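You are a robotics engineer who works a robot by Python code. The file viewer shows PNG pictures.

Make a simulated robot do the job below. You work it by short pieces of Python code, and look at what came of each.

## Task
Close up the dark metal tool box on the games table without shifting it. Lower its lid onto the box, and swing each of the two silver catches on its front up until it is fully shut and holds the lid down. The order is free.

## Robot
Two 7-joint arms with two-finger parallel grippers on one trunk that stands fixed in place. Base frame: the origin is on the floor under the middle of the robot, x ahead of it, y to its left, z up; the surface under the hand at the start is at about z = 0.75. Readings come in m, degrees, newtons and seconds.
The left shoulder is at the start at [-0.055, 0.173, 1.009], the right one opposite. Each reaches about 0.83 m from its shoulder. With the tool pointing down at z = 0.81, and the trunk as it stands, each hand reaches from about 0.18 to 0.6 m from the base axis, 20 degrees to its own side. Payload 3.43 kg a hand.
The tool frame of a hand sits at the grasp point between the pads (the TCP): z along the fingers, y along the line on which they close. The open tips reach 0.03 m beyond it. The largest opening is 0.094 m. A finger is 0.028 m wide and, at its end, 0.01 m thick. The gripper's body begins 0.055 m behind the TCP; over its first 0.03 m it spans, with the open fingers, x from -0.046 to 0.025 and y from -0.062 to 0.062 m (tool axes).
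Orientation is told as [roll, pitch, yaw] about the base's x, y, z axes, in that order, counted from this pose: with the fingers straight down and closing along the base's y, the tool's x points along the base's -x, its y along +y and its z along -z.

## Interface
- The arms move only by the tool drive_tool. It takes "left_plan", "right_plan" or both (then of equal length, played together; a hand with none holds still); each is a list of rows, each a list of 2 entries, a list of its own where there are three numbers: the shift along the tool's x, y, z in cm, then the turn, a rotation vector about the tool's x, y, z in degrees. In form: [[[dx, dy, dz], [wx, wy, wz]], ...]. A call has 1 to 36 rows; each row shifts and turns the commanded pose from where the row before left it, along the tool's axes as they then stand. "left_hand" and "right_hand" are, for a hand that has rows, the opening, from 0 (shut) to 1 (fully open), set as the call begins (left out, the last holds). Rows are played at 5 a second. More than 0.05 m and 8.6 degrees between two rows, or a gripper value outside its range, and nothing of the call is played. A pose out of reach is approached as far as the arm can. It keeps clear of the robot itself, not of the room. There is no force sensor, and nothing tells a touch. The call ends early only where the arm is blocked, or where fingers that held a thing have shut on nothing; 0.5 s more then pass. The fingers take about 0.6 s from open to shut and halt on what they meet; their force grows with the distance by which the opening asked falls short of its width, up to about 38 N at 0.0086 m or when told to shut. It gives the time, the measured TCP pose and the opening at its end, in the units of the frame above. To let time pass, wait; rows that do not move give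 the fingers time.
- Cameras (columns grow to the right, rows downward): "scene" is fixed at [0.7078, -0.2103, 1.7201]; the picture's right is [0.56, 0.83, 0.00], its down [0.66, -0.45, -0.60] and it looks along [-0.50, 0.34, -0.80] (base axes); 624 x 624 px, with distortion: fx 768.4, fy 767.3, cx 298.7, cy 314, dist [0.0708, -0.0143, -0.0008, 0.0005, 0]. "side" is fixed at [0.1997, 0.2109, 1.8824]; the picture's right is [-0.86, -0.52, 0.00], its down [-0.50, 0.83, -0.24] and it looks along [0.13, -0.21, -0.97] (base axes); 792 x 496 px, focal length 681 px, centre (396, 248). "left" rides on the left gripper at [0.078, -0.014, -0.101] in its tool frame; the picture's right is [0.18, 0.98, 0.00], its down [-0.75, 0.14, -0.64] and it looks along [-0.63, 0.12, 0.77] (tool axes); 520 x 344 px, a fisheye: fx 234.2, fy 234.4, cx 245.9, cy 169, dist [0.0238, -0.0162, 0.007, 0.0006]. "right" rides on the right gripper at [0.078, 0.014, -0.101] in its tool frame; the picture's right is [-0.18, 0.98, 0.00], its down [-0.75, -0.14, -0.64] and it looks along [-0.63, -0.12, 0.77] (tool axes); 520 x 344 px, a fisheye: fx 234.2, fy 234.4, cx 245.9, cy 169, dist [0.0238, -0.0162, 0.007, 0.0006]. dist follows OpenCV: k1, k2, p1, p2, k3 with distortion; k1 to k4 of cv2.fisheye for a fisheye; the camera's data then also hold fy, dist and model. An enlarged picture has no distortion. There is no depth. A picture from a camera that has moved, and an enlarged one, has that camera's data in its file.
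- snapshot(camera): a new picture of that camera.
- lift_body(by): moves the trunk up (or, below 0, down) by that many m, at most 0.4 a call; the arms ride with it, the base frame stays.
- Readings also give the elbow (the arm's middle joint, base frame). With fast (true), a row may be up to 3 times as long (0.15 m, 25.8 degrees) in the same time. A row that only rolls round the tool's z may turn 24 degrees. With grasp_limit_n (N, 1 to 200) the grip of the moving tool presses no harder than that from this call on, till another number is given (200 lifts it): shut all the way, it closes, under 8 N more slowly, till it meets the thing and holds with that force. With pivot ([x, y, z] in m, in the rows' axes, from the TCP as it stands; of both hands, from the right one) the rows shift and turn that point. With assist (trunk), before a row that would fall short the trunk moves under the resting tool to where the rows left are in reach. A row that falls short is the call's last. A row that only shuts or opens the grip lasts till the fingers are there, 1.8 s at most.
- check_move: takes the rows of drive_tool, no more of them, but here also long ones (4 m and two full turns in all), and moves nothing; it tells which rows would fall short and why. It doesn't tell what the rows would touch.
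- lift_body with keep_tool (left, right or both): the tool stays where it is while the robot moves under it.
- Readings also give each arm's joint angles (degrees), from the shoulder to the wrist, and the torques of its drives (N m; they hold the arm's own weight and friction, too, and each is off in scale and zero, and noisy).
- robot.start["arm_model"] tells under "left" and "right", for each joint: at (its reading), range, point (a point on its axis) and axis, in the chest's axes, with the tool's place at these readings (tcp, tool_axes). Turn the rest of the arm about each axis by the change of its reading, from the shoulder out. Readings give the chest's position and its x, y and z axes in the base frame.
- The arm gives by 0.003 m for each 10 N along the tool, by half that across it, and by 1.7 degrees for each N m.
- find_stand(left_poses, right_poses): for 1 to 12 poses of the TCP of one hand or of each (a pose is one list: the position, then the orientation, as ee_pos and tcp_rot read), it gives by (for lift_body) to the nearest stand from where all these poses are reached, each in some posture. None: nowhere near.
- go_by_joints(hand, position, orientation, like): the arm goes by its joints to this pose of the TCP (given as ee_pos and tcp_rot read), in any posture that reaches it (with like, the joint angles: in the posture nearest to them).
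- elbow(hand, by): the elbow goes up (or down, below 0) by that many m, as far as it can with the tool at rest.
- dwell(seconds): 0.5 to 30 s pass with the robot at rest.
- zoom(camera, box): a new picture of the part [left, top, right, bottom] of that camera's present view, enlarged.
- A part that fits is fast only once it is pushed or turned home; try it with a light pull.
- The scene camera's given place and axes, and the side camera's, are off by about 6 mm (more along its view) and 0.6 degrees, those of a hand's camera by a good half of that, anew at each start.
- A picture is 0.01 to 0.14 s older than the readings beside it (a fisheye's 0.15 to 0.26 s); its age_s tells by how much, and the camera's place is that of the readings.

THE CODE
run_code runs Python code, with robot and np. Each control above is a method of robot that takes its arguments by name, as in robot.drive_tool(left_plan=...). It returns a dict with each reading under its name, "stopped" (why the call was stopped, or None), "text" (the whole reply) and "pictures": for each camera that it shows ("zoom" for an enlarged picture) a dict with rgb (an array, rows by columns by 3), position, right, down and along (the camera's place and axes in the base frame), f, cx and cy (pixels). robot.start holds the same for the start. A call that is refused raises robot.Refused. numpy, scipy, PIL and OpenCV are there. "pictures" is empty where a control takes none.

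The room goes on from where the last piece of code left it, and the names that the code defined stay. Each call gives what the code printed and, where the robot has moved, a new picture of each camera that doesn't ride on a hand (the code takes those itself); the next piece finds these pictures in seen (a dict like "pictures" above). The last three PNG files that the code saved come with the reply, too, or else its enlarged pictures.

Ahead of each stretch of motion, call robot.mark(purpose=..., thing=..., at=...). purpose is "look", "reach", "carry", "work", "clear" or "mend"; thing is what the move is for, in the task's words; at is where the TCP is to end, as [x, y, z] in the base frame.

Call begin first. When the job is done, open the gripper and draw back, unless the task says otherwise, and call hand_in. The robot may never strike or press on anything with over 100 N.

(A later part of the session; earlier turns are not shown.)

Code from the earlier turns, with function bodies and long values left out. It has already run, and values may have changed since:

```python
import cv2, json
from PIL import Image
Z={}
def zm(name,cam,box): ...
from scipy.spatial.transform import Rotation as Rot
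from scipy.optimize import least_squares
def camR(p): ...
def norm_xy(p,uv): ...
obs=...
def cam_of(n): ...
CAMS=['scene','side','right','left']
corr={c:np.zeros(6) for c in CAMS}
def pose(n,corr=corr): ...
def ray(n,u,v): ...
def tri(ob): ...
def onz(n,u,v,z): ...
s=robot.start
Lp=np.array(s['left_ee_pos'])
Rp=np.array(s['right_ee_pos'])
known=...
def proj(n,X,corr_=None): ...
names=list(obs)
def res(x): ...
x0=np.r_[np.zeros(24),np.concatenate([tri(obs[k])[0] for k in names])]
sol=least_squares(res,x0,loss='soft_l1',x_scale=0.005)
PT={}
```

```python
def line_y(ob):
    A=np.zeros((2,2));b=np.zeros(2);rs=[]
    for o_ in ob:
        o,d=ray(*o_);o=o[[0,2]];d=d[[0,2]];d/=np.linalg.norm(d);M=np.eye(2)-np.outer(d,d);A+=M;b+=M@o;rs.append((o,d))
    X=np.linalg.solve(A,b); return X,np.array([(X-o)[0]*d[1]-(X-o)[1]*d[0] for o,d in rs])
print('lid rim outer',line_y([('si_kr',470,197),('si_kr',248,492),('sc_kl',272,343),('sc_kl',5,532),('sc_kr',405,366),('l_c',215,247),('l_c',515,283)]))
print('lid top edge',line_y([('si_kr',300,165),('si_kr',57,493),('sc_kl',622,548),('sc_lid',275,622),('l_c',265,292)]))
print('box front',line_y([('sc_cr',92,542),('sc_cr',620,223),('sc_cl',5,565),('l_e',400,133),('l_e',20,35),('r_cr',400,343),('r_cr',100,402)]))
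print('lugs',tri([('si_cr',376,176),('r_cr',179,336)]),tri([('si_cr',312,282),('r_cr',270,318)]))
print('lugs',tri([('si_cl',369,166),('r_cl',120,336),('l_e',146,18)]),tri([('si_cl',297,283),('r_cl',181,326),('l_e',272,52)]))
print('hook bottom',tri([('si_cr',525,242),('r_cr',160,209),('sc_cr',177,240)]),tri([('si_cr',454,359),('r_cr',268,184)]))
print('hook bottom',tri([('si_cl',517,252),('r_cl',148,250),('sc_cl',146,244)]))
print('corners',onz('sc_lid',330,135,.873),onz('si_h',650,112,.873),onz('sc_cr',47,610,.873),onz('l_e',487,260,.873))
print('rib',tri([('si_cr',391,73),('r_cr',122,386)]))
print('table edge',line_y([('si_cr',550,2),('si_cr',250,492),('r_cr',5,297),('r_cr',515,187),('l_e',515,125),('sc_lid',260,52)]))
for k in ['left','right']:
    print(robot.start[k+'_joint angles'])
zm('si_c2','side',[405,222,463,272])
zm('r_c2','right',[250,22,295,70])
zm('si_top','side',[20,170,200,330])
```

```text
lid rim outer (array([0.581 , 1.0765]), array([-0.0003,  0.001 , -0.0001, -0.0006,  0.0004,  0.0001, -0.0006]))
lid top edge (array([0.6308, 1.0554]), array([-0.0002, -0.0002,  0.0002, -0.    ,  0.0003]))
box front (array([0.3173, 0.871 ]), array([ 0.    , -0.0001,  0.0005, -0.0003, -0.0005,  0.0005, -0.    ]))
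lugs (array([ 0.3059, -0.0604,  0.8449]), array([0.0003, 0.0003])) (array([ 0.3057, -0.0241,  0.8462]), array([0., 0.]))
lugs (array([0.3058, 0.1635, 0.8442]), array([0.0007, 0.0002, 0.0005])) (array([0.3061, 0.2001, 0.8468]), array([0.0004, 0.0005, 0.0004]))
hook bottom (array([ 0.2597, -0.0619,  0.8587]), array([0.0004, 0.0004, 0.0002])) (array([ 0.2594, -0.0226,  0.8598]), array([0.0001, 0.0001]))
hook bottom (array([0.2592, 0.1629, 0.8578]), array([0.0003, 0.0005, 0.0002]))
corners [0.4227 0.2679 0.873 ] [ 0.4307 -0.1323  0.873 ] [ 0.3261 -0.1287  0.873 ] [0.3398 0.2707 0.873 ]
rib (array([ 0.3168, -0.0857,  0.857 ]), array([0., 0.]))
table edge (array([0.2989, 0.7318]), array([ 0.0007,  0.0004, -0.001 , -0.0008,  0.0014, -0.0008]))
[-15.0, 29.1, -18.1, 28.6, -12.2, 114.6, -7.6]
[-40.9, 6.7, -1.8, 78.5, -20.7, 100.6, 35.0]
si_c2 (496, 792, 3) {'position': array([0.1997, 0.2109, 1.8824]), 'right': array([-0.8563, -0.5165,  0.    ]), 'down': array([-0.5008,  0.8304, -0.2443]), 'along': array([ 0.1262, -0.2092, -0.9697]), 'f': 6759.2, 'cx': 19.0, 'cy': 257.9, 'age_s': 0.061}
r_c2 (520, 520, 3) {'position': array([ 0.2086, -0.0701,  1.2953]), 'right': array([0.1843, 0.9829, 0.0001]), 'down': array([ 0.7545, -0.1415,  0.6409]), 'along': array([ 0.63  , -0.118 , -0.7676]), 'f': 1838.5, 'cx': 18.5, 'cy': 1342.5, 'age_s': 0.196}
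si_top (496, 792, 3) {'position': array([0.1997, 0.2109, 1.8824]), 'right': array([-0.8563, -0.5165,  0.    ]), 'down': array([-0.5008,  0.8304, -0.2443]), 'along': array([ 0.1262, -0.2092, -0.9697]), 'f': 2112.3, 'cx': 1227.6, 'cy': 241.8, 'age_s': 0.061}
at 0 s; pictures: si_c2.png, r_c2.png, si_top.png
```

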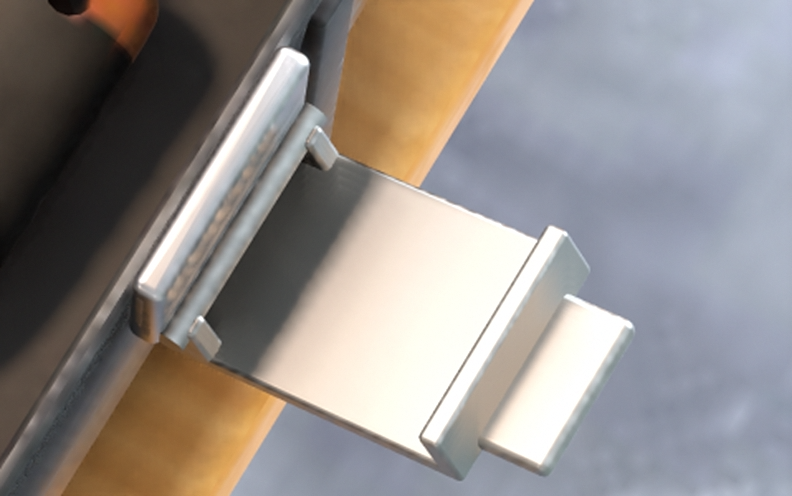

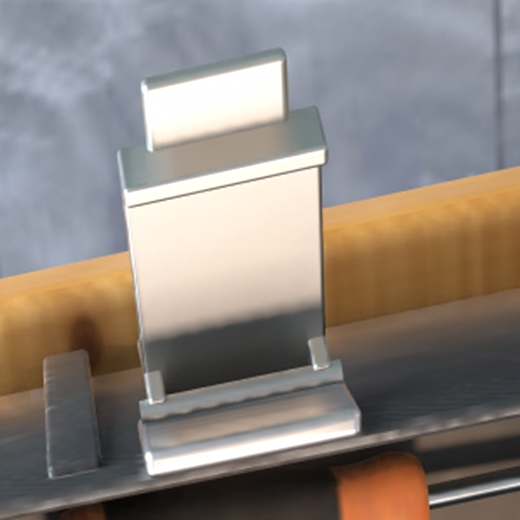

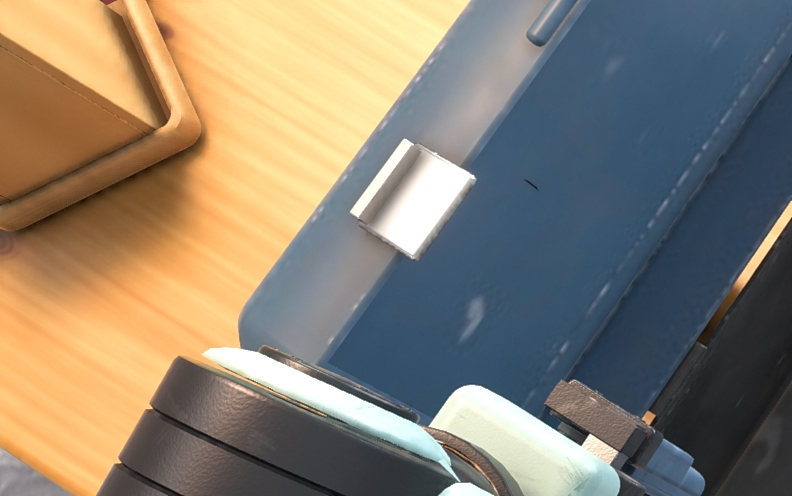

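```python
R0=np.diag([-1.,1,-1])
def RofE(e): return Rot.from_euler('xyz',e,degrees=True).as_matrix()@R0
def EofR(R): return Rot.from_matrix(R@R0.T).as_euler('xyz',degrees=True)
def Rtool(a,side,b=0):
    a=np.radians(a); z=np.array([np.cos(a),0,-np.sin(a)]); x=np.array([0,side,0.]); R=np.array([x,np.cross(z,x),z]).T
    return R@Rot.from_euler('y',b,degrees=True).as_matrix()
def rows(p,R,poses):
    out=[]
    for q,S in poses:
        out.append([list(map(float,R.T@(q-p)*100)),list(map(float,Rot.from_matrix(R.T@S).as_rotvec(degrees=True)))]); p,R=q,S
    return out
H=np.array([.525,.8725])
def lid(th,r,h):
    t=np.radians(th); return H+r*np.array([-np.cos(t),np.sin(t)])+h*np.array([np.sin(t),np.cos(t)])
def unlid(th,p):
    t=np.radians(th); d=np.array(p)-H; return d@[-np.cos(t),np.sin(t)],d@[np.sin(t),np.cos(t)]
# handle silhouette
o,d=ray('sc_lid',400,548)
for t in np.arange(.74,.86,.02):
    X=o+d*t; print(X,np.round(unlid(105.3,X[[0,2]]),4))
cur={h:(np.array(s[h+'_ee_pos']),RofE(s[h+'_tcp_rot'])) for h in('left','right')}
for h in('left','right'):
  for side in(1,-1):
    ps=[(np.array([.575,.07,1.14]),Rtool(66,side)),(np.array([.60,.07,1.06]),Rtool(68,side)),(np.array([.47,.07,1.085]),Rtool(65,side)),(np.array([.37,.07,1.02]),Rtool(52,side)),(np.array([.32,.07,.925]),Rtool(40,side)),(np.array([.29,.07,.925]),Rtool(40,side))]
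    r=robot.check_move(**{h+'_plan':rows(*cur[h],ps)}); print(h,side,r['text'])
```

```text
[0.6358 0.0666 1.0429] [0.1936 0.0619]
[0.6338 0.0741 1.0245] [0.1753 0.0648]
[0.6318 0.0816 1.006 ] [0.157  0.0678]
[0.6298 0.089  0.9876] [0.1387 0.0708]
[0.6279 0.0965 0.9692] [0.1204 0.0737]
[0.6259 0.104  0.9507] [0.1021 0.0767]
left 1 left hand would fall short: row 1, 2, 6 (row 1: the arm is stretched; short by 0.08 m and 28.0 degrees; the last pose is in reach with the trunk moved by -0.05 m; with assist the robot looks for a place from which the rows are in reach)
left -1 left hand would fall short: row 1, 2, 6 (row 1: the arm is stretched; short by 0.065 m and 23.0 degrees; the last pose is in reach with the trunk moved by -0.05 m; with assist the robot looks for a place from which the rows are in reach)
right 1 right hand would fall short: row 1, 2, 3, 5, 6 (row 1: the arm is stretched; short by 0.088 m and 24.0 degrees; another posture of the arm reaches the last pose; with assist the robot looks for a place from which the rows are in reach)
right -1 right hand would fall short: row 1, 2, 3 (row 1: the arm is stretched; short by 0.107 m and 29.0 degrees; another posture of the arm reaches the last pose; with assist the robot looks for a place from which the rows are in reach)
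at 0 s; pictures: scene, side
```

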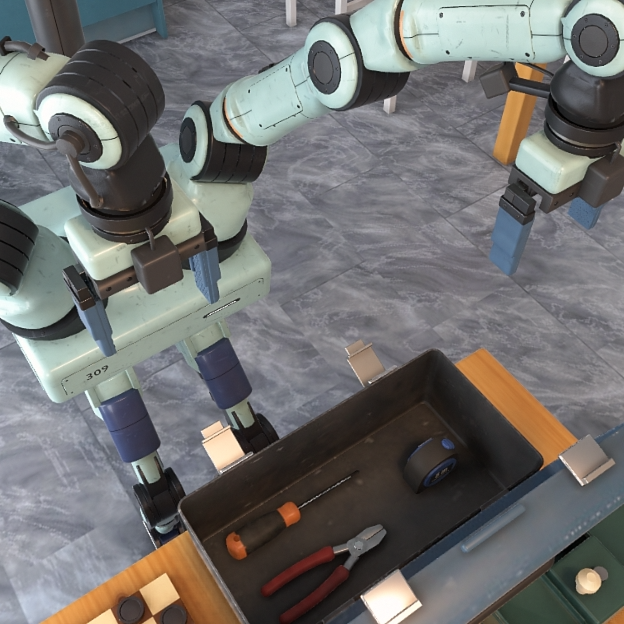

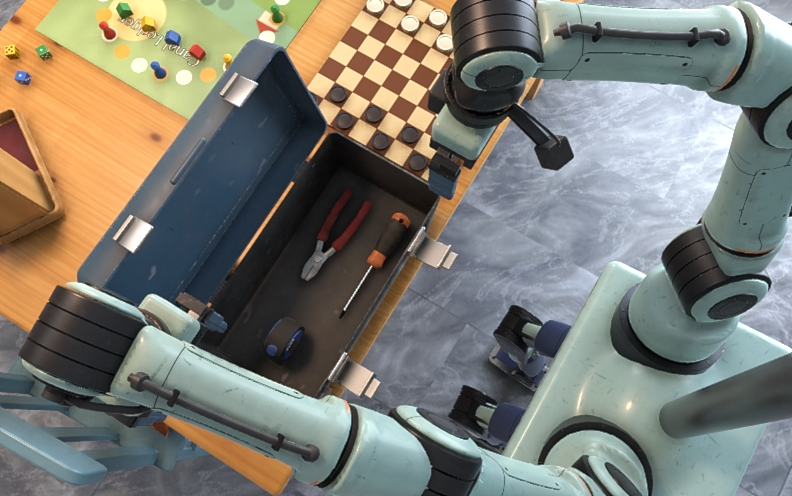

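```python
AM=s['arm_model']; chest=(np.array(s['chest position']),np.array(s['chest axes']).T)
def fk(h,q,full=False):
    m=AM[h]; R=np.eye(3); t=np.zeros(3); pts=[]
    for i in range(7):
        p=np.array(m['point'][i]); pts.append(R@p+t)
        ax=np.array(m['axis'][i]); ax=ax/np.linalg.norm(ax)
        Ri=cv2.Rodrigues(ax*np.radians(q[i]-m['at'][i]))[0]
        t=t+R@(p-Ri@p); R=R@Ri
    c,C=chest
    P=c+C@(R@np.array(m['tcp'])+t); S=C@R@np.array(m['tool_axes']).T
    if full: return P,S,np.array([c+C@p for p in pts])
    return P,S
def ik(h,P,S,q0):
    rg=np.array(AM[h]['range']); q0=np.clip(q0,rg[:,0]+.01,rg[:,1]-.01)
    def f(q):
        p,R=fk(h,q); return np.r_[(p-P)*1000,Rot.from_matrix(R.T@S).as_rotvec()*300,(q-q0)*.02]
    r=least_squares(f,q0,bounds=(rg[:,0],rg[:,1])); return r.x,np.linalg.norm(r.fun[:6])
print(fk('left',s['left_joint angles'],True))
def interp(p,R,poses,dp=.03,da=7):
    out=[]
    for q,S in poses:
        w=Rot.from_matrix(R.T@S).as_rotvec(); n=max(1,int(np.ceil(max(np.linalg.norm(q-p)/dp,np.degrees(np.linalg.norm(w))/da))))
        for i in range(1,n+1): out.append((p+(q-p)*i/n,R@Rot.from_rotvec(w*i/n).as_matrix()))
        p,R=q,S
    return out
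h='left'
for side in(1,-1):
  for b in (0,20,35):
    bb=-b*side
    ps=[(np.array([.575,.07,1.12]),Rtool(48,side)),(np.array([.60,.07,1.04]),Rtool(57,side)),(np.array([.47,.07,1.085]),Rtool(62,side)),(np.array([.37,.07,1.02]),Rtool(52,side,bb/2)),(np.array([.32,.07,.925]),Rtool(42,side,bb)),(np.array([.29,.07,.935]),Rtool(42,side,bb)),
        (np.array([.22,.18,.90]),Rtool(55,side,bb)),(np.array([.24,.18,.86]),Rtool(55,side,bb)),(np.array([.28,.18,.91]),Rtool(55,side,bb))]
    r=robot.check_move(**{h+'_plan':rows(*cur[h],ps)}); print(h,side,b,r['text'])
    q=np.array(s[h+'_joint angles']); pr=cur[h]
    for P in ps:
        for PP in interp(*pr,[P],.05,15): q,e=ik(h,*PP,q)
        pr=P; f=fk(h,q,True)[2]; print('   ',np.round(q),round(e,1),f[3],f[5])
```

```text
(array([0.4149, 0.2708, 1.1935]), array([[-1.    , -0.0012, -0.    ],
       [-0.0012,  1.    , -0.0008],
       [ 0.    , -0.0007, -1.    ]]), array([[-0.0757,  0.1193,  0.8617],
       [-0.0552,  0.1735,  1.0088],
       [ 0.0014,  0.191 ,  1.0853],
       [ 0.1621,  0.2292,  1.2431],
       [ 0.2325,  0.2463,  1.3143],
       [ 0.4149,  0.2709,  1.3984],
       [ 0.4149,  0.2709,  1.3285]]))
left 1 0 left hand would fall short: row 6, 7, 8, 9 (row 6: joint 4 at its end (1 is at the shoulder); short by 0.026 m and 0.0 degrees; the last pose is in reach with the trunk moved by -0.05 m; with assist the robot looks for a place from which the rows are in reach)
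    [-28.  32.  -5.  62. -39.  49. -59.] 0.0 [0.1584 0.1763 1.2529] [0.4379 0.07   1.2723]
    [-22.  43.  -2.  51. -33.  54. -65.] 0.0 [0.2033 0.1621 1.2044] [0.4884 0.07   1.2119]
    [-30.  20.  -3.  83. -37.  56. -54.] 0.0 [0.1086 0.2081 1.2866] [0.3738 0.07   1.266 ]
    [-37.   5.  -5. 123. -69.  38. -15.] 0.0 [0.0403 0.2489 1.3095] [0.2438 0.07   1.1815]
    [ -34.   13.   -4.  146. -123.   44.   46.] 0.0 [0.0752 0.2252 1.3013] [0.1676 0.07   1.0621]
    [ -38.    9.   -3.  147. -114.   44.   40.] 14.8 [0.057  0.2309 1.3077] [0.1514 0.0616 1.0791]
    [-44.  -8. -33. 147. -82.  26. -14.] 63.7 [-0.0124  0.308   1.3008] [0.1721 0.183  1.1004]
    [ -25.    6.  -21.  147. -122.   19.   25.] 56.6 [0.0521 0.2674 1.3001] [0.187  0.1826 1.0463]
    [ -37.   -3.  -28.  147. -104.   22.    7.] 14.1 [0.0071 0.2896 1.3052] [0.178  0.1805 1.0845]
left 1 20 left hand would fall short: row 5, 6, 7, 8, 9 (row 5: joint 4, 5 at its end (1 is at the shoulder); short by 0.008 m and 1.0 degrees; the last pose is in reach with the trunk moved by -0.05 m; with assist the robot looks for a place from which the rows are in reach)
    [-28.  32.  -5.  62. -39.  49. -59.] 0.0 [0.1584 0.1763 1.2529] [0.4379 0.07   1.2723]
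    [-22.  43.  -2.  51. -33.  54. -65.] 0.0 [0.2033 0.1621 1.2044] [0.4884 0.07   1.2119]
    [-30.  20.  -3.  83. -37.  56. -54.] 0.0 [0.1086 0.2081 1.2866] [0.3738 0.07   1.266 ]
    [-32.   2.  -5. 124. -60.  26. -27.] 0.0 [0.0272 0.2641 1.3091] [0.2457 0.1056 1.1791]
    [  17.    8.   33.  147. -164.   27.   65.] 5.8 [0.0635 0.2849 1.2893] [0.1831 0.1395 1.0562]
    [  13.    3.   31.  147. -159.   20.   63.] 28.8 [0.0362 0.2766 1.3024] [0.1773 0.1367 1.078 ]
    [  -2.   -8.  -18.  147. -124.  -15.    6.] 47.3 [-0.0273  0.2953  1.3081] [0.1587 0.2742 1.0741]
    [ -6.   4. -25. 147. -78. -19. -42.] 37.7 [0.043  0.2916 1.2945] [0.1699 0.2697 1.0239]
    [-15.  -5. -25. 147. -85.  -9. -28.] 0.5 [-0.0075  0.2975  1.3047] [0.1701 0.2503 1.0679]
left 1 35 left hand would fall short: row 6, 7, 8, 9 (row 6: joint 4 at its end (1 is at the shoulder); short by 0.026 m and 0.0 degrees; another posture of the arm reaches the last pose; with assist the robot looks for a place from which the rows are in reach)
    [-28.  32.  -5.  62. -39.  49. -59.] 0.0 [0.1584 0.1763 1.2529] [0.4379 0.07   1.2723]
    [-22.  43.  -2.  51. -33.  54. -65.] 0.0 [0.2033 0.1621 1.2044] [0.4884 0.07   1.2119]
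    [-30.  20.  -3.  83. -37.  56. -54.] 0.0 [0.1086 0.2081 1.2866] [0.3738 0.07   1.266 ]
    [-27.   0.  -5. 125. -43.  17. -46.] 0.0 [0.0211 0.2712 1.3085] [0.2497 0.1316 1.1741]
    [-19.   8. -18. 146. -49. -31. -60.] 0.0 [0.0649 0.266  1.2956] [0.1952 0.1875 1.0374]
    [-21.   4. -19. 147. -55. -27. -55.] 17.9 [0.0404 0.2752 1.3016] [0.1853 0.1909 1.0532]
    [ -13.   -4.  -41.  147. -113.  -35.  -17.] 21.2 [-0.0035  0.3047  1.3009] [0.1448 0.3118 1.0406]
    [-11.  10. -42. 147. -93. -41. -38.] 8.8 [0.0704 0.2879 1.2851] [0.1525 0.3034 0.9973]
    [ -17.    0.  -38.  142. -107.  -33.  -15.] 0.0 [0.0213 0.2956 1.2994] [0.1837 0.2975 1.0475]
left -1 0 left hand would fall short: row 6, 7, 8, 9 (row 6: joint 4 at its end (1 is at the shoulder); short by 0.026 m and 0.0 degrees; the last pose is in reach with the trunk moved by -0.05 m; with assist the robot looks for a place from which the rows are in reach)
    [-45.  35. -38.  62. -12.  45. 107.] 0.0 [0.1451 0.1328 1.2607] [0.4379 0.0699 1.2723]
    [-34.  46. -32.  51.  -6.  51. 103.] 0.0 [0.1936 0.1237 1.2109] [0.4884 0.0699 1.2119]
    [-56.  24. -40.  83. -18.  51. 114.] 0.0 [0.0908 0.1631 1.2982] [0.3738 0.0699 1.266 ]
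    [-81.   8. -52. 123. -63.  33. 161.] 0.0 [0.0268 0.2248 1.3184] [0.2438 0.0699 1.1815]
    [-100.   61.  -89.  146.  -40.  -26.  166.] 0.0 [-0.0364 -0.0406  1.2517] [0.1677 0.0699 1.0621]
    [-107.   51.  -88.  147.  -27.  -15.  149.] 14.7 [-0.0565  0.0095  1.2886] [0.1513 0.0615 1.079 ]
    [-113.   20. -114.  147.   -1.    5.   89.] 63.6 [-0.0193  0.1823  1.331 ] [0.1721 0.1829 1.1004]
    [-74.  19. -76. 147.  -0.  -9.  88.] 56.4 [0.0531 0.1839 1.3144] [0.187  0.1825 1.0462]
    [-102.   19. -102.  147.    1.   -5.   87.] 14.0 [0.003  0.1809 1.3278] [0.1779 0.1804 1.0845]
left -1 20 left hand would fall short: row 5, 6, 7, 8, 9 (row 5: joint 4 at its end (1 is at the shoulder); short by 0.008 m and 1.0 degrees; the last pose is in reach with the trunk moved by -0.05 m; with assist the robot looks for a place from which the rows are in reach)
    [-45.  35. -38.  62. -12.  45. 107.] 0.0 [0.1451 0.1328 1.2607] [0.4379 0.0699 1.2723]
    [-34.  46. -32.  51.  -6.  51. 103.] 0.0 [0.1936 0.1237 1.2109] [0.4884 0.0699 1.2119]
    [-56.  24. -40.  83. -18.  51. 114.] 0.0 [0.0908 0.1631 1.2982] [0.3738 0.0699 1.266 ]
    [-71.   2. -46. 124. -58.  24. 151.] 0.0 [0.024  0.257  1.3121] [0.2457 0.1055 1.1791]
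    [-86.  30. -82. 147. -39. -35. 135.] 5.7 [0.0339 0.114  1.3149] [0.1829 0.1394 1.0562]
    [-94.  13. -82. 147. -19. -20. 110.] 28.6 [0.0183 0.2032 1.3233] [0.1771 0.1366 1.078 ]
    [-47. -16. -57. 147.   1.   9.  60.] 47.1 [-0.0446  0.3492  1.2812] [0.1587 0.274  1.0742]
    [ -88.  -17. -100.  147.    1.   -3.   55.] 37.7 [0.0103 0.374  1.2552] [0.1699 0.2697 1.0239]
    [-58. -12. -64. 147.   6.  -1.  60.] 0.4 [-0.0167  0.3402  1.2844] [0.1701 0.2502 1.068 ]
left -1 35 left hand would fall short: row 6, 7, 8, 9 (row 6: joint 4 at its end (1 is at the shoulder); short by 0.026 m and 0.0 degrees; another posture of the arm reaches the last pose; with assist the robot looks for a place from which the rows are in reach)
    [-45.  35. -38.  62. -12.  45. 107.] 0.0 [0.1451 0.1328 1.2607] [0.4379 0.0699 1.2723]
    [-34.  46. -32.  51.  -6.  51. 103.] 0.0 [0.1936 0.1237 1.2109] [0.4884 0.0699 1.2119]
    [-56.  24. -40.  83. -18.  51. 114.] 0.0 [0.0908 0.1631 1.2982] [0.3738 0.0699 1.266 ]
    [-64.   0. -42. 125. -43.  17. 133.] 0.0 [0.0208 0.2703 1.3089] [0.2496 0.1315 1.1741]
    [-53.  13. -54. 146. -54. -38. 128.] 0.0 [0.0659 0.2269 1.3049] [0.1952 0.1875 1.0374]
    [-52.   5. -51. 147. -57. -30. 129.] 17.9 [0.0405 0.2604 1.3062] [0.1853 0.1909 1.0532]
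    [ -31.   -5.  -58.  147. -115.  -33.  165.] 21.3 [-0.0096  0.3142  1.2974] [0.1448 0.3118 1.0406]
    [-23.  13. -56. 147. -92. -46. 141.] 8.8 [0.0813 0.2704 1.2866] [0.1525 0.3034 0.9974]
    [ -31.    1.  -52.  142. -107.  -33.  165.] 0.0 [0.0216 0.2947 1.2997] [0.1836 0.2975 1.0476]
at 0 s; pictures: scene, side
```

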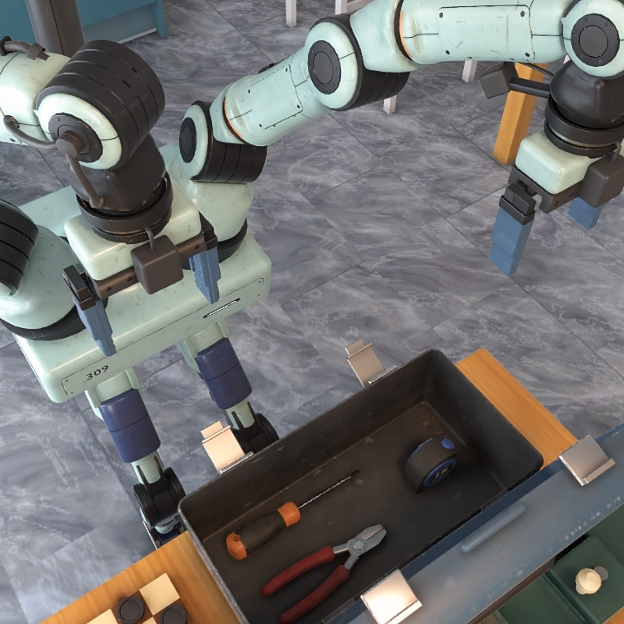

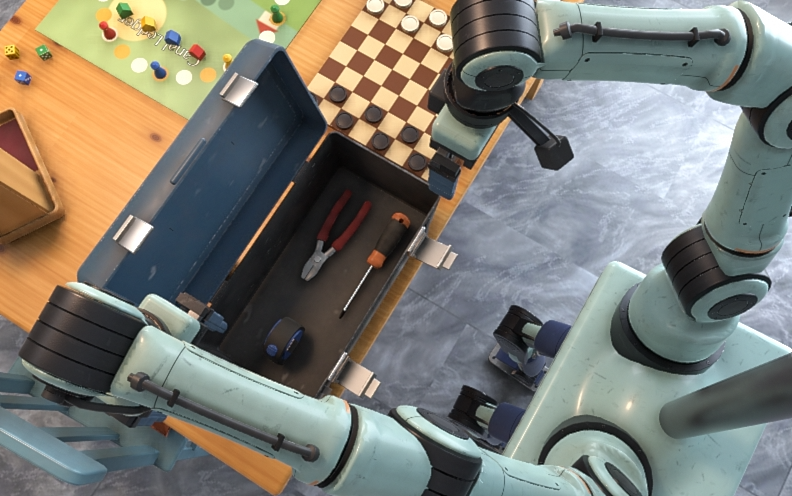

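```python
def zu(a):
    a=np.radians(a); return np.array([np.cos(a),-np.sin(a)]),np.array([np.sin(a),np.cos(a)])
def P3(p,y): return np.array([p[0],y,p[1]])
RL=.2110; HL=.055; YL=.078; W1=.066; W2=.094
def far_pose(th,a,gap,d,w=W1):
    z,u=zu(a); c=lid(th,RL-.008,HL-.008)+.008*u
    return P3(c+gap*u+d*z-.03*z-w/2*u,YL),Rtool(a,1)
def near_pose(th,a,d,w):
    z,u=zu(a); c=lid(th,RL,0)
    return P3(c+d*z-.03*z+w/2*u,YL),Rtool(a,1)
def tip_pose(T,a,w=W2,y=YL):
    z,u=zu(a); return P3(np.array(T)-.03*z+w/2*u,y),Rtool(a,1)
def push_pose(T,y,a,b=0,side=1):
    R=Rtool(a,side,-b*side); z,u=zu(a)
    return P3(np.array(T)-.010*u-.012*np.sin(np.radians(abs(b)))*z,y)-.03*R[:,2],R
def sim(h,ps,start=None,q=None,show=True):
    q=np.array(q if q is not None else s[h+'_joint angles']); pr=start or cur[h]; tot=0
    for P in ps:
        for PP in interp(*pr,[P],.04,12):
            q2,e=ik(h,*PP,q); tot+=np.abs(q2-q).sum(); q=q2
        pr=P; f=fk(h,q,True)[2]
        if show: print('   ',P[0],np.round(q),round(e,1),f[3],f[5])
    print('travel',tot)
base=[far_pose(105.3,48,.012,-.05),far_pose(105.3,57,.008,.024),far_pose(85,64,0,.02),far_pose(66,62,0,.018),near_pose(50,52,.026,W1),near_pose(25,45,.02,W2),tip_pose((.326,.884),45),tip_pose((.304,.870),47)]
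for b in (0,15,25):
    ps=base+[push_pose((.235,.862),.09,76,b),push_pose((.238,.848),.182,78,b),push_pose((.301,.892),.182,82,b),push_pose((.235,.87),.05,75,b),push_pose((.238,.848),-.042,72,b),push_pose((.301,.892),-.042,80,b)]
    print(b,robot.check_move(left_plan=rows(*cur['left'],ps))['text']); sim('left',ps)
```

```text
0 left hand would fall short: row 10 (row 10: joint 4 at its end (1 is at the shoulder); short by 0.049 m and 1.0 degrees; another posture of the arm reaches the last pose; with assist the robot looks for a place from which the rows are in reach)
    [0.5607 0.078  1.1067] [-28.  28.  -6.  70. -41.  45. -56.] 0.0 [0.145  0.1884 1.2635] [0.4236 0.078  1.259 ]
    [0.6064 0.078  1.0517] [-20.  44.  -1.  46. -33.  58. -68.] 0.0 [0.2084 0.1623 1.1975] [0.4948 0.078  1.2236]
    [0.5273 0.078  1.0769] [-24.  31.  -1.  65. -33.  62. -63.] 0.0 [0.1587 0.1876 1.2522] [0.4375 0.078  1.2611]
    [0.4577 0.078  1.0759] [-29.  17.  -2.  88. -39.  54. -52.] 0.0 [0.099  0.2186 1.2906] [0.3615 0.078  1.2569]
    [0.4129 0.078  1.0576] [-33.   7.  -3. 110. -58.  41. -30.] 0.0 [0.0528 0.2438 1.3064] [0.2867 0.078  1.2191]
    [0.3599 0.078  1.002 ] [-35.   4.  -4. 132. -92.  36.   8.] 0.0 [0.0354 0.2544 1.3096] [0.215  0.078  1.1469]
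    [0.338  0.078  0.9384] [ -32.   10.   -4.  141. -114.   37.   33.] 0.0 [0.0654 0.2368 1.3032] [0.193  0.078  1.0833]
    [0.3179 0.078  0.924 ] [ -32.   10.   -3.  144. -115.   38.   36.] 0.0 [0.0663 0.2354 1.3031] [0.1781 0.078  1.0738]
    [0.218  0.09   0.8887] [-29.   5.  -1. 146. -60.  32. -12.] 0.0 [0.0448 0.2522 1.3071] [0.1684 0.09   1.0875]
    [0.222  0.182  0.8753] [-19.  -1. -12. 147. -56.  26. -37.] 0.9 [0.0163 0.2821 1.3059] [0.1804 0.182  1.076 ]
    [0.2869 0.182  0.9203] [-19.   3. -11. 128. -34.  40. -60.] 0.0 [0.037  0.2733 1.3033] [0.2584 0.182  1.1233]
    [0.2176 0.05   0.8964] [-38.   9.  -1. 143. -58.  35.  -6.] 0.0 [0.0567 0.2305 1.3079] [0.1645 0.05   1.0944]
    [ 0.2192 -0.042   0.8734] [-48.  26.   1. 134. -66.  36.  14.] 0.0 [0.0989 0.1479 1.2931] [ 0.1558 -0.042   1.0684]
    [ 0.2859 -0.042   0.9198] [-35.  25.   8. 116. -43.  48. -19.] 0.0 [0.1195 0.1747 1.2821] [ 0.2503 -0.042   1.1216]
travel 1275.3035272047748
15 left hand would fall short: row 9, 10, 12 (row 9: joint 4 at its end (1 is at the shoulder); short by 0.056 m and 16.0 degrees; another posture of the arm reaches the last pose; with assist the robot looks for a place from which the rows are in reach)
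    [0.5607 0.078  1.1067] [-28.  28.  -6.  70. -41.  45. -56.] 0.0 [0.145  0.1884 1.2635] [0.4236 0.078  1.259 ]
    [0.6064 0.078  1.0517] [-20.  44.  -1.  46. -33.  58. -68.] 0.0 [0.2084 0.1623 1.1975] [0.4948 0.078  1.2236]
    [0.5273 0.078  1.0769] [-24.  31.  -1.  65. -33.  62. -63.] 0.0 [0.1587 0.1876 1.2522] [0.4375 0.078  1.2611]
    [0.4577 0.078  1.0759] [-29.  17.  -2.  88. -39.  54. -52.] 0.0 [0.099  0.2186 1.2906] [0.3615 0.078  1.2569]
    [0.4129 0.078  1.0576] [-33.   7.  -3. 110. -58.  41. -30.] 0.0 [0.0528 0.2438 1.3064] [0.2867 0.078  1.2191]
    [0.3599 0.078  1.002 ] [-35.   4.  -4. 132. -92.  36.   8.] 0.0 [0.0354 0.2544 1.3096] [0.215  0.078  1.1469]
    [0.338  0.078  0.9384] [ -32.   10.   -4.  141. -114.   37.   33.] 0.0 [0.0654 0.2368 1.3032] [0.193  0.078  1.0833]
    [0.3179 0.078  0.924 ] [ -32.   10.   -3.  144. -115.   38.   36.] 0.0 [0.0663 0.2354 1.3031] [0.1781 0.078  1.0738]
    [0.2175 0.0978 0.8907] [-27.  -0. -12. 147. -33.  17. -51.] 6.1 [0.0199 0.276  1.3072] [0.1767 0.15   1.085 ]
    [0.2215 0.1898 0.8773] [-23.  -4. -30. 145. -11.  19. -94.] 0.0 [-0.0005  0.2975  1.3035] [0.1805 0.2428 1.071 ]
    [0.2866 0.1898 0.9224] [-25.   1. -28. 127.  -5.  37. -94.] 0.0 [0.0264 0.2833 1.3029] [0.2591 0.2428 1.1184]
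    [0.217  0.0578 0.8984] [-41.   2. -17. 147. -45.  17. -30.] 1.4 [0.0294 0.2612 1.3094] [0.1673 0.1104 1.0902]
    [ 0.2186 -0.0342  0.8754] [-65.  20. -26. 142. -77.  10.  18.] 0.0 [0.0626 0.1597 1.3107] [0.1573 0.0188 1.0637]
    [ 0.2856 -0.0342  0.9219] [-32.  18.   3. 123. -29.  30. -37.] 0.0 [0.0984 0.2075 1.2924] [0.2512 0.0188 1.1168]
travel 1588.2400484707175
25 left hand would fall short: row 9, 10, 12, 13 (row 9: joint 4 at its end (1 is at the shoulder); short by 0.073 m and 25.0 degrees; another posture of the arm reaches the last pose; with assist the robot looks for a place from which the rows are in reach)
    [0.5607 0.078  1.1067] [-28.  28.  -6.  70. -41.  45. -56.] 0.0 [0.145  0.1884 1.2635] [0.4236 0.078  1.259 ]
    [0.6064 0.078  1.0517] [-20.  44.  -1.  46. -33.  58. -68.] 0.0 [0.2084 0.1623 1.1975] [0.4948 0.078  1.2236]
    [0.5273 0.078  1.0769] [-24.  31.  -1.  65. -33.  62. -63.] 0.0 [0.1587 0.1876 1.2522] [0.4375 0.078  1.2611]
    [0.4577 0.078  1.0759] [-29.  17.  -2.  88. -39.  54. -52.] 0.0 [0.099  0.2186 1.2906] [0.3615 0.078  1.2569]
    [0.4129 0.078  1.0576] [-33.   7.  -3. 110. -58.  41. -30.] 0.0 [0.0528 0.2438 1.3064] [0.2867 0.078  1.2191]
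    [0.3599 0.078  1.002 ] [-35.   4.  -4. 132. -92.  36.   8.] 0.0 [0.0354 0.2544 1.3096] [0.215  0.078  1.1469]
    [0.338  0.078  0.9384] [ -32.   10.   -4.  141. -114.   37.   33.] 0.0 [0.0654 0.2368 1.3032] [0.193  0.078  1.0833]
    [0.3179 0.078  0.924 ] [ -32.   10.   -3.  144. -115.   38.   36.] 0.0 [0.0663 0.2354 1.3031] [0.1781 0.078  1.0738]
    [0.2175 0.1027 0.8909] [ -33.   -1.  -28.  147.   16.   15. -109.] 7.0 [0.0162 0.2849 1.305 ] [0.1808 0.1898 1.0733]
    [0.2215 0.1947 0.8775] [ -26.   -3.  -42.  143.   22.   25. -134.] 0.0 [0.007  0.2998 1.301 ] [0.183  0.2813 1.0592]
    [0.2866 0.1947 0.9226] [ -29.    2.  -39.  125.   15.   40. -117.] 0.0 [0.0327 0.2838 1.3009] [0.2608 0.2813 1.1065]
    [0.217  0.0627 0.8986] [-43.   1. -28. 147.   7.  11. -91.] 7.7 [0.0253 0.2718 1.3073] [0.1779 0.1483 1.0808]
    [ 0.2185 -0.0293  0.8756] [-51.  17. -20. 146.  14.  -6. -81.] 0.0 [0.0746 0.1923 1.3054] [0.1612 0.0573 1.0523]
    [ 0.2855 -0.0293  0.922 ] [-50.  17. -24. 126.  13.  22. -81.] 0.0 [0.0777 0.1967 1.3038] [0.2533 0.0573 1.105 ]
travel 1437.3371123447796
at 0 s; pictures: scene, side
```

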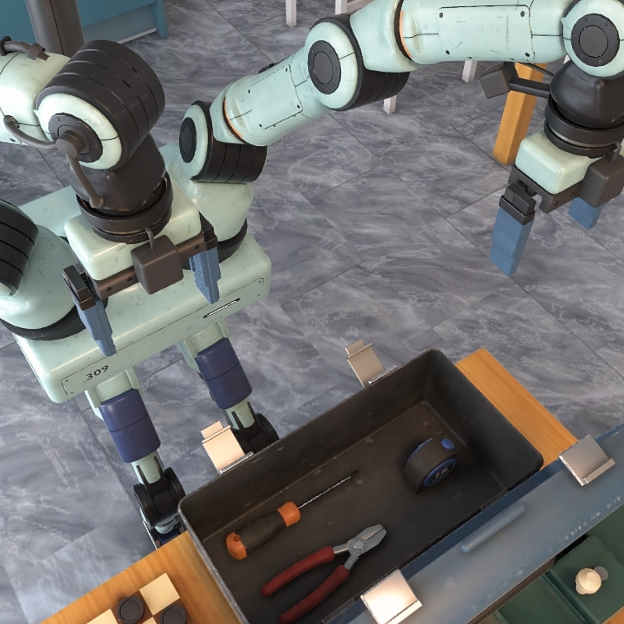

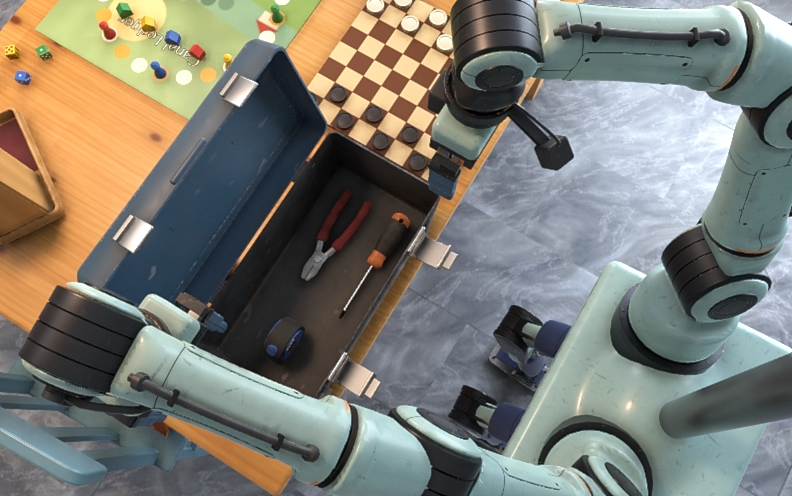

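```python
from scipy.interpolate import PchipInterpolator
cmd=dict(cur); last=s
def smooth(start,keys,dp=.03,da=7,ease=(2,2)):
    K=[start]+list(keys); dps=np.broadcast_to(dp,len(keys)); t=[0]
    for (p,R),(q,S),d in zip(K[:-1],K[1:],dps):
        t.append(t[-1]+max(np.linalg.norm(q-p)/d,np.degrees(Rot.from_matrix(R.T@S).magnitude())/da,.05))
    Rm=K[len(K)//2][1]
    f=PchipInterpolator(t,np.array([np.r_[p,Rot.from_matrix(Rm.T@R).as_rotvec()] for p,R in K]))
    n=max(2,int(np.ceil(t[-1]+sum(ease)/2))); w=np.array([min(1,(i+1)/(ease[0]+1),(n-i)/(ease[1]+1)) for i in range(n)])
    return [(v[:3],Rm@Rot.from_rotvec(v[3:]).as_matrix()) for v in f(np.cumsum(w)/w.sum()*t[-1])]
def go(h,path,hand=None,dry=False,**kw):
    global last
    pl=rows(*cmd[h],path); A=np.array(pl)
    print(len(pl),'rows; max',np.linalg.norm(A[:,0],axis=1).max().round(2),np.linalg.norm(A[:,1],axis=1).max().round(2))
    c=robot.check_move(**{h+'_plan':pl})['text']
    if dry or 'would fall short' in c: print(c); return None
    a={h+'_plan':pl}; 
    if hand is not None: a[h+'_hand']=float(hand)
    r=robot.drive_tool(**a,**kw); last=r
    m=(np.array(r[h+'_ee_pos']),RofE(r[h+'_tcp_rot']))
    cmd[h]=path[-1] if not r['stopped'] else m
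    print('stopped',r['stopped'],'t',r['clock'],'pos',m[0],'err',m[0]-path[-1][0],'rot err',Rot.from_matrix(m[1]@path[-1][1].T).as_rotvec(degrees=True).round(2),'w',r[h+'_gripper_width'])
    print(r[h+'_joint angles'],r[h+'_joint torques'],r['chest position'])
    return r
def snap(name,cam):
    p=robot.snapshot(camera=cam)['pictures'][cam]; Z[name]=p
    Image.fromarray(p['rgb']).resize((p['rgb'].shape[1]*2,p['rgb'].shape[0]*2),Image.LANCZOS).save(name+'.png')
def zm(name,cam,box):
    p=robot.zoom(camera=cam,box=[int(b) for b in box])['pictures']['zoom']; Z[name]=p; Image.fromarray(p['rgb']).save(name+'.png')
path=smooth(cmd['left'],[far_pose(105.3,51,.016,-.04),far_pose(105.3,57,.007,.023)],dp=[.03,.018],da=6.3,ease=(3,2))
robot.mark(purpose='reach',thing='lid of the tool box',at=[float(v) for v in path[-1][0]])
r=go('left',path,hand=W1/.094)
snap('l_1','left')
```

```text
22 rows; max 2.25 10.23
Traceback (most recent call last):
  File "code14", line 33, in <module>
    r=go('left',path,hand=W1/.094)
  File "code14", line 20, in go
    r=robot.drive_tool(**a,**kw); last=r
Refused: row 4 steps farther than a row can; nothing moved
at 0 s; pictures: scene, side
```

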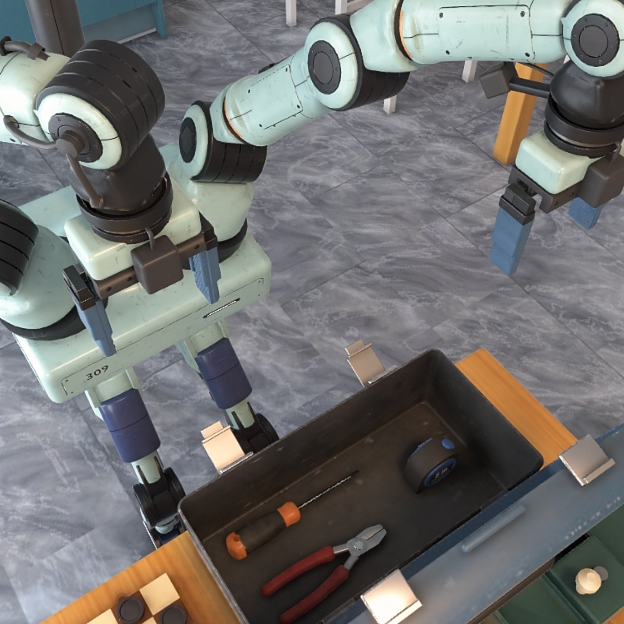

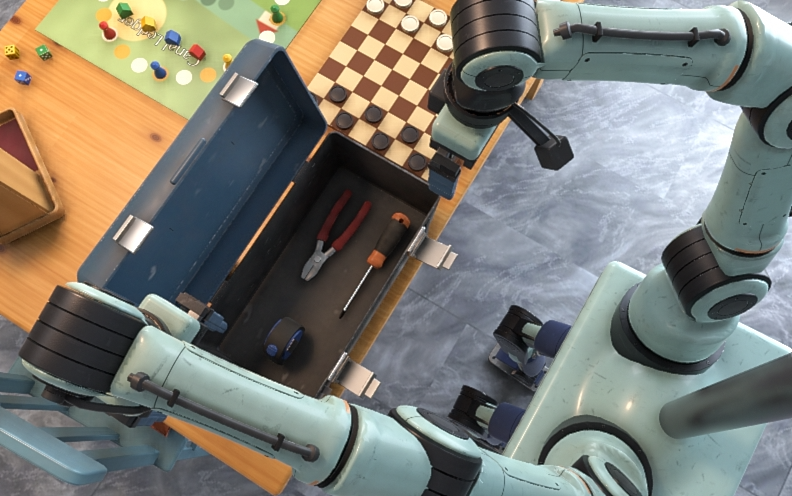

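```python
def smooth(start,keys,dp=.03,da=7,ease=(2,2)):
    K=[start]+list(keys); dps=np.broadcast_to(dp,len(keys)); t=[0]
    for (p,R),(q,S),d in zip(K[:-1],K[1:],dps):
        t.append(t[-1]+max(np.linalg.norm(q-p)/d,np.degrees(Rot.from_matrix(R.T@S).magnitude())/da,.05))
    Rm=K[len(K)//2][1]
    f=PchipInterpolator(t,np.array([np.r_[p,Rot.from_matrix(Rm.T@R).as_rotvec()] for p,R in K]))
    tt=np.linspace(0,t[-1],600); V=f(tt); Q=Rot.from_rotvec(V[:,3:])
    dl=np.interp(tt[1:],(np.array(t[1:])+t[:-1])/2,dps)
    S_=np.r_[0,np.cumsum(np.maximum(np.linalg.norm(np.diff(V[:,:3],axis=0),axis=1)/dl,np.degrees((Q[:-1].inv()*Q[1:]).magnitude())/da)+1e-9)]
    n=max(2,int(np.ceil(S_[-1]+sum(ease)/2))); w=np.array([min(1,(i+1)/(ease[0]+1),(n-i)/(ease[1]+1)) for i in range(n)])
    return [(v[:3],Rm@Rot.from_rotvec(v[3:]).as_matrix()) for v in f(np.interp(np.cumsum(w)/w.sum()*S_[-1],S_,tt))]
path=smooth(cmd['left'],[far_pose(105.3,51,.016,-.04),far_pose(105.3,57,.007,.023)],dp=[.03,.018],da=7.5,ease=(3,2))
def lid_clear(th,P,w):
    p,R=P; best=1
    for sy in(-1,1):
      for ty in(0,.01):
        for sx in(-.014,.014):
          for tz in np.linspace(-.05,.03,17):
            X=p+R@[sx,sy*(w/2+ty),tz]; r_,h_=unlid(th,X[[0,2]])
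            d1=np.hypot(max(0,RL-.003-r_,r_-RL-.004),max(0,-h_,h_-HL+.005)); d2=np.hypot(max(0,r_-RL+.005),max(0,HL-.003-h_,h_-HL))
            best=min(best,d1,d2)
    return best
cl=[lid_clear(105.3,P,W1) for P in path]; print(np.round(cl,3))
if min(cl)>.004:
    robot.mark(purpose='reach',thing='lid of the tool box',at=[float(v) for v in path[-1][0]])
    r=go('left',path,hand=W1/.094)
    snap('l_1','left')
```

```text
[0.171 0.166 0.158 0.149 0.139 0.131 0.123 0.115 0.107 0.099 0.09  0.08  0.069 0.055 0.036 0.021 0.018 0.012 0.007 0.005 0.004]
21 rows; max 2.41 7.12
stopped None t 4.7 pos [0.6029 0.0781 1.0536] err [-0.0021  0.0001  0.0016] rot err [-0.2  0.  -0.1] w 0.0662
[-21.1, 43.6, -2.2, 47.3, -31.7, 57.1, -67.8] [-4.36, -18.49, 1.04, -6.05, -0.25, -0.71, -0.08] [-0.0848, 0.0001, 1.013]
at 5 s; pictures: scene, side, l_1.png
```

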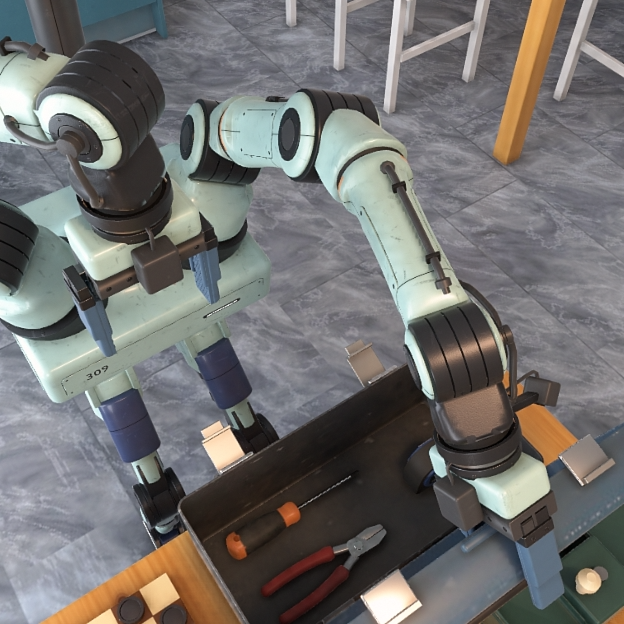

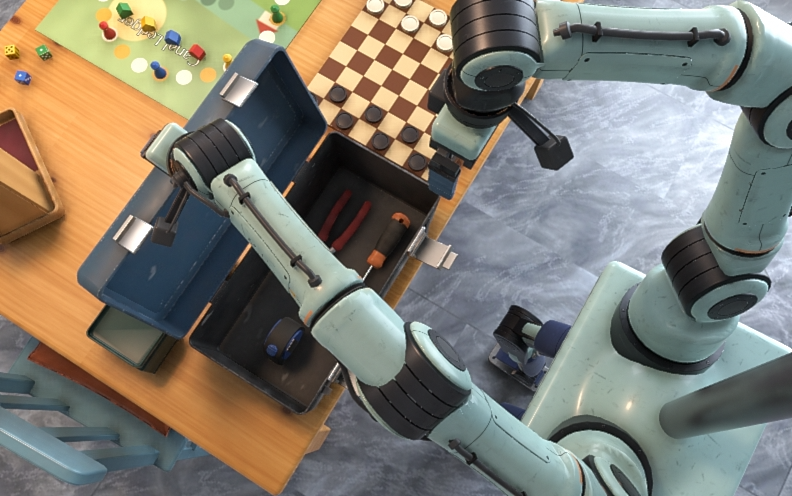

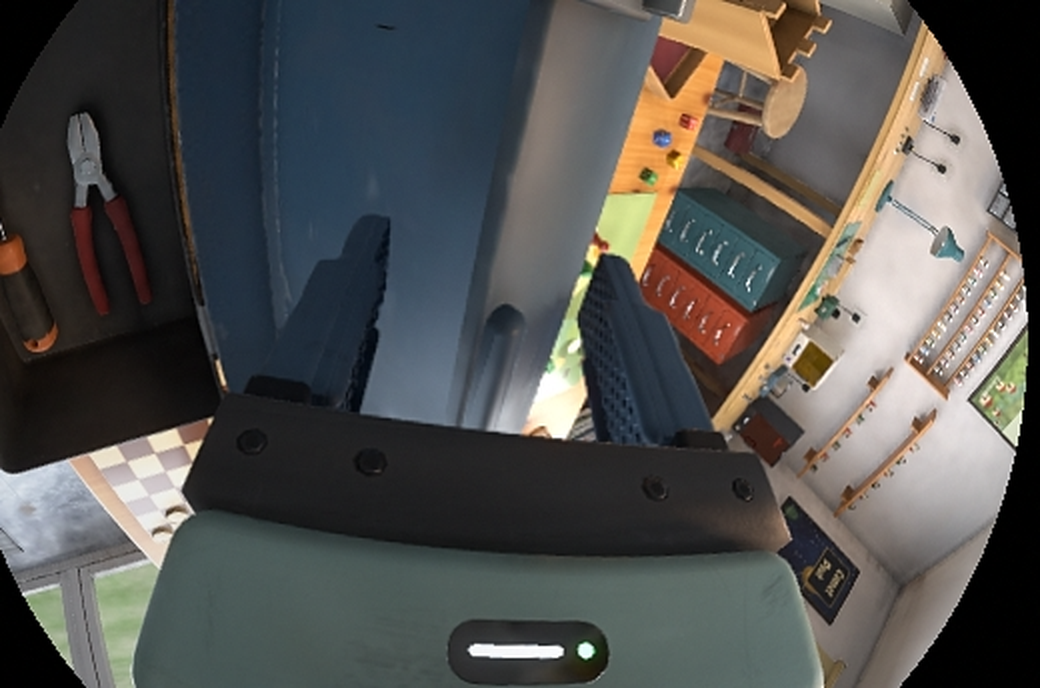

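```python
def ray2(n,u,v):
    o,d=ray(n,u,v); o=o[[0,2]]; d=d[[0,2]]; return o,d/np.linalg.norm(d)
def sdist(X,n,u,v):
    o,d=ray2(n,u,v); return round((X-o)[0]*d[1]-(X-o)[1]*d[0],4)
c=lid(105.3,RL-.008,HL-.008)
print([sdist(c,'l_1',u/2,v/2) for u,v in[(641,75),(600,222),(530,425)]],ray2('l_1',300,111))
print([sdist(lid(105.3,RL-.003,0),'l_1',u/2,v/2) for u,v in[(528,2),(485,210),(452,400)]])
print(proj('l_1',PT['plier_pivot'])*2,proj('l_1',PT['lip+'])*2)
zm('l_2','left',[170,90,350,220])
zm('si_b0','side',[170,290,400,430])
```

```text
[np.float64(0.003), np.float64(0.0044), np.float64(0.0056)] (array([0.5366, 1.1301]), array([ 0.7865, -0.6176]))
[np.float64(-0.0006), np.float64(-0.0004), np.float64(0.0004)]
[ 88.7074 164.0607] [510.9499 307.2903]
at 5 s; pictures: l_2.png, si_b0.png
```

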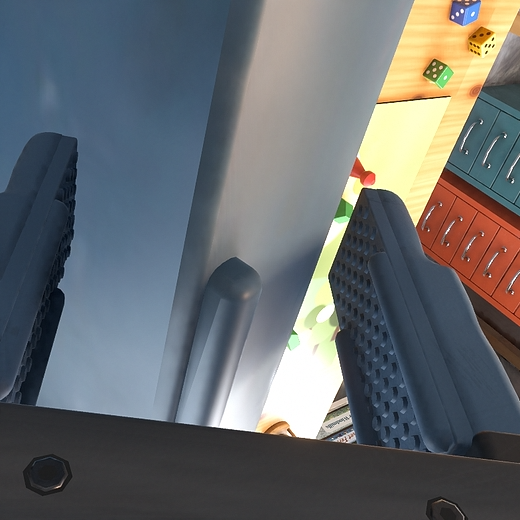

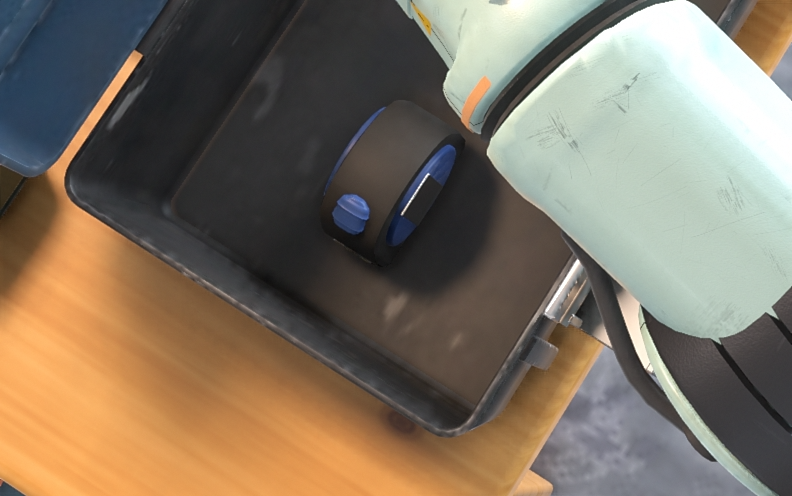

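```python
RL=.2100; RC=.016
def far_pose(th,a,gap,d,w=W1):
    z,u=zu(a); c=lid(th,RL-RC,HL-RC)+RC*u
    return P3(c+gap*u+d*z-.03*z-w/2*u,YL),Rtool(a,1)
keys=[far_pose(104,57.5,0,.0205),far_pose(95,61,0,.0165),far_pose(85,63.5,0,.0125),far_pose(75,63.5,0,.010),far_pose(65,61,.001,.008),far_pose(55,56.5,.006,.0075),near_pose(45,52,.023,W1)]
path=smooth(cmd['left'],keys,dp=[.007,.012,.014,.014,.012,.012,.014],ease=(2,2))
print(np.array([p for p,_ in path]))
robot.mark(purpose='work',thing='lid of the tool box',at=[float(v) for v in path[-1][0]])
r=go('left',path)
snap('l_3','left')
```

```text
[[0.6029 0.078  1.0512]
 [0.5986 0.078  1.0504]
 [0.591  0.078  1.0502]
 [0.582  0.078  1.0529]
 [0.5725 0.078  1.0587]
 [0.5622 0.078  1.0647]
 [0.5505 0.078  1.0695]
 [0.5381 0.078  1.0739]
 [0.5252 0.078  1.077 ]
 [0.512  0.078  1.0787]
 [0.4989 0.078  1.0799]
 [0.4862 0.078  1.0803]
 [0.4743 0.078  1.0795]
 [0.463  0.078  1.0779]
 [0.4517 0.078  1.0759]
 [0.4407 0.078  1.0731]
 [0.4298 0.078  1.069 ]
 [0.4186 0.078  1.0635]
 [0.4081 0.078  1.0558]
 [0.4014 0.078  1.0499]
 [0.3982 0.078  1.0468]]
21 rows; max 1.33 1.85
stopped None t 9.4 pos [0.3969 0.0775 1.0473] err [-0.0013 -0.0005  0.0005] rot err [-0.2  0.  -0.1] w 0.0664
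[-36.1, 6.0, -6.3, 114.7, -60.6, 39.5, -26.3] [-2.26, -9.66, 1.69, -5.78, -0.8, -0.64, -0.03] [-0.0852, 0.0001, 1.0129]
at 9 s; pictures: scene, side, l_3.png
```

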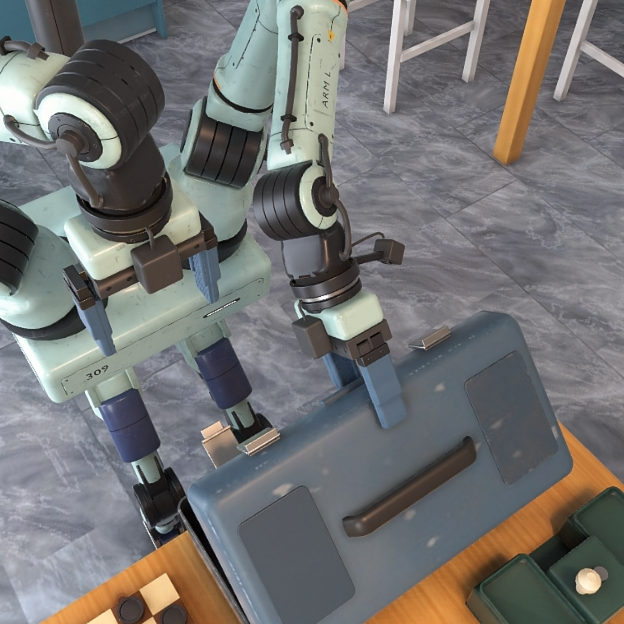

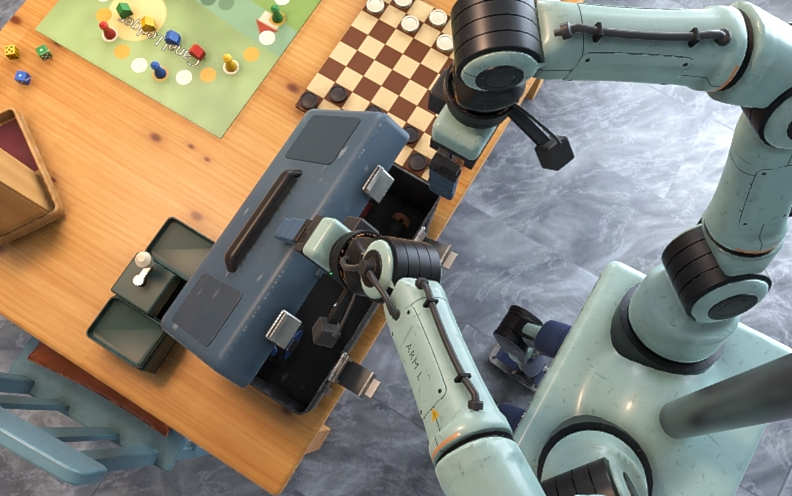

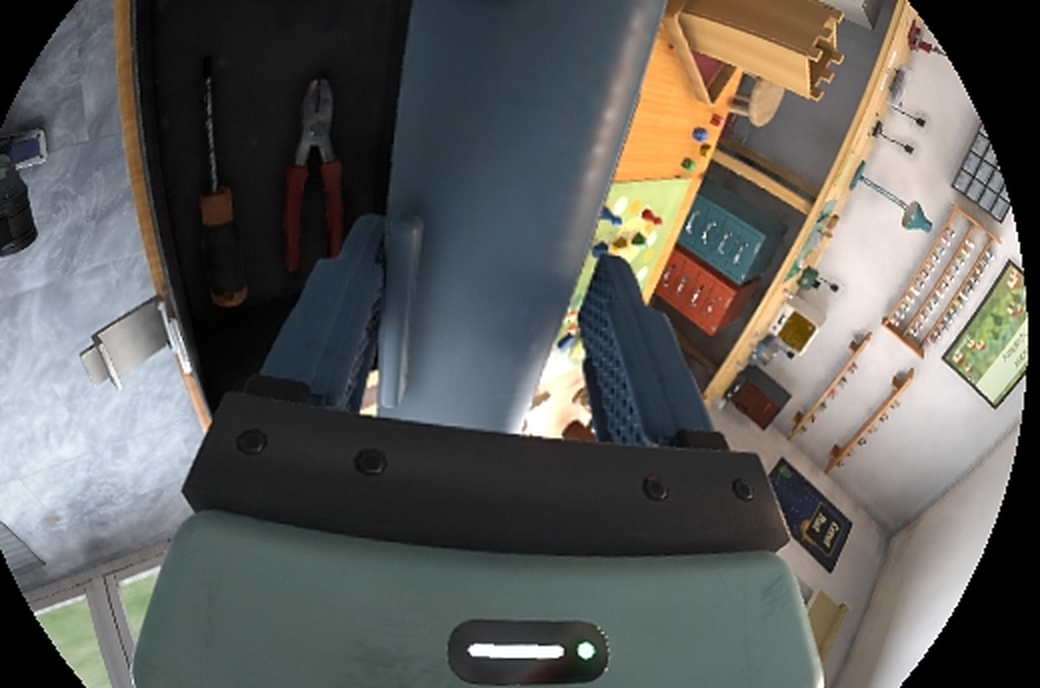

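```python
zm('l_4','left',[30,130,120,220])
zm('sc_k2','scene',[190,395,300,505])
zm('si_k2','side',[335,140,425,230])
```

```text
at 9 s; pictures: l_4.png, sc_k2.png, si_k2.png
```

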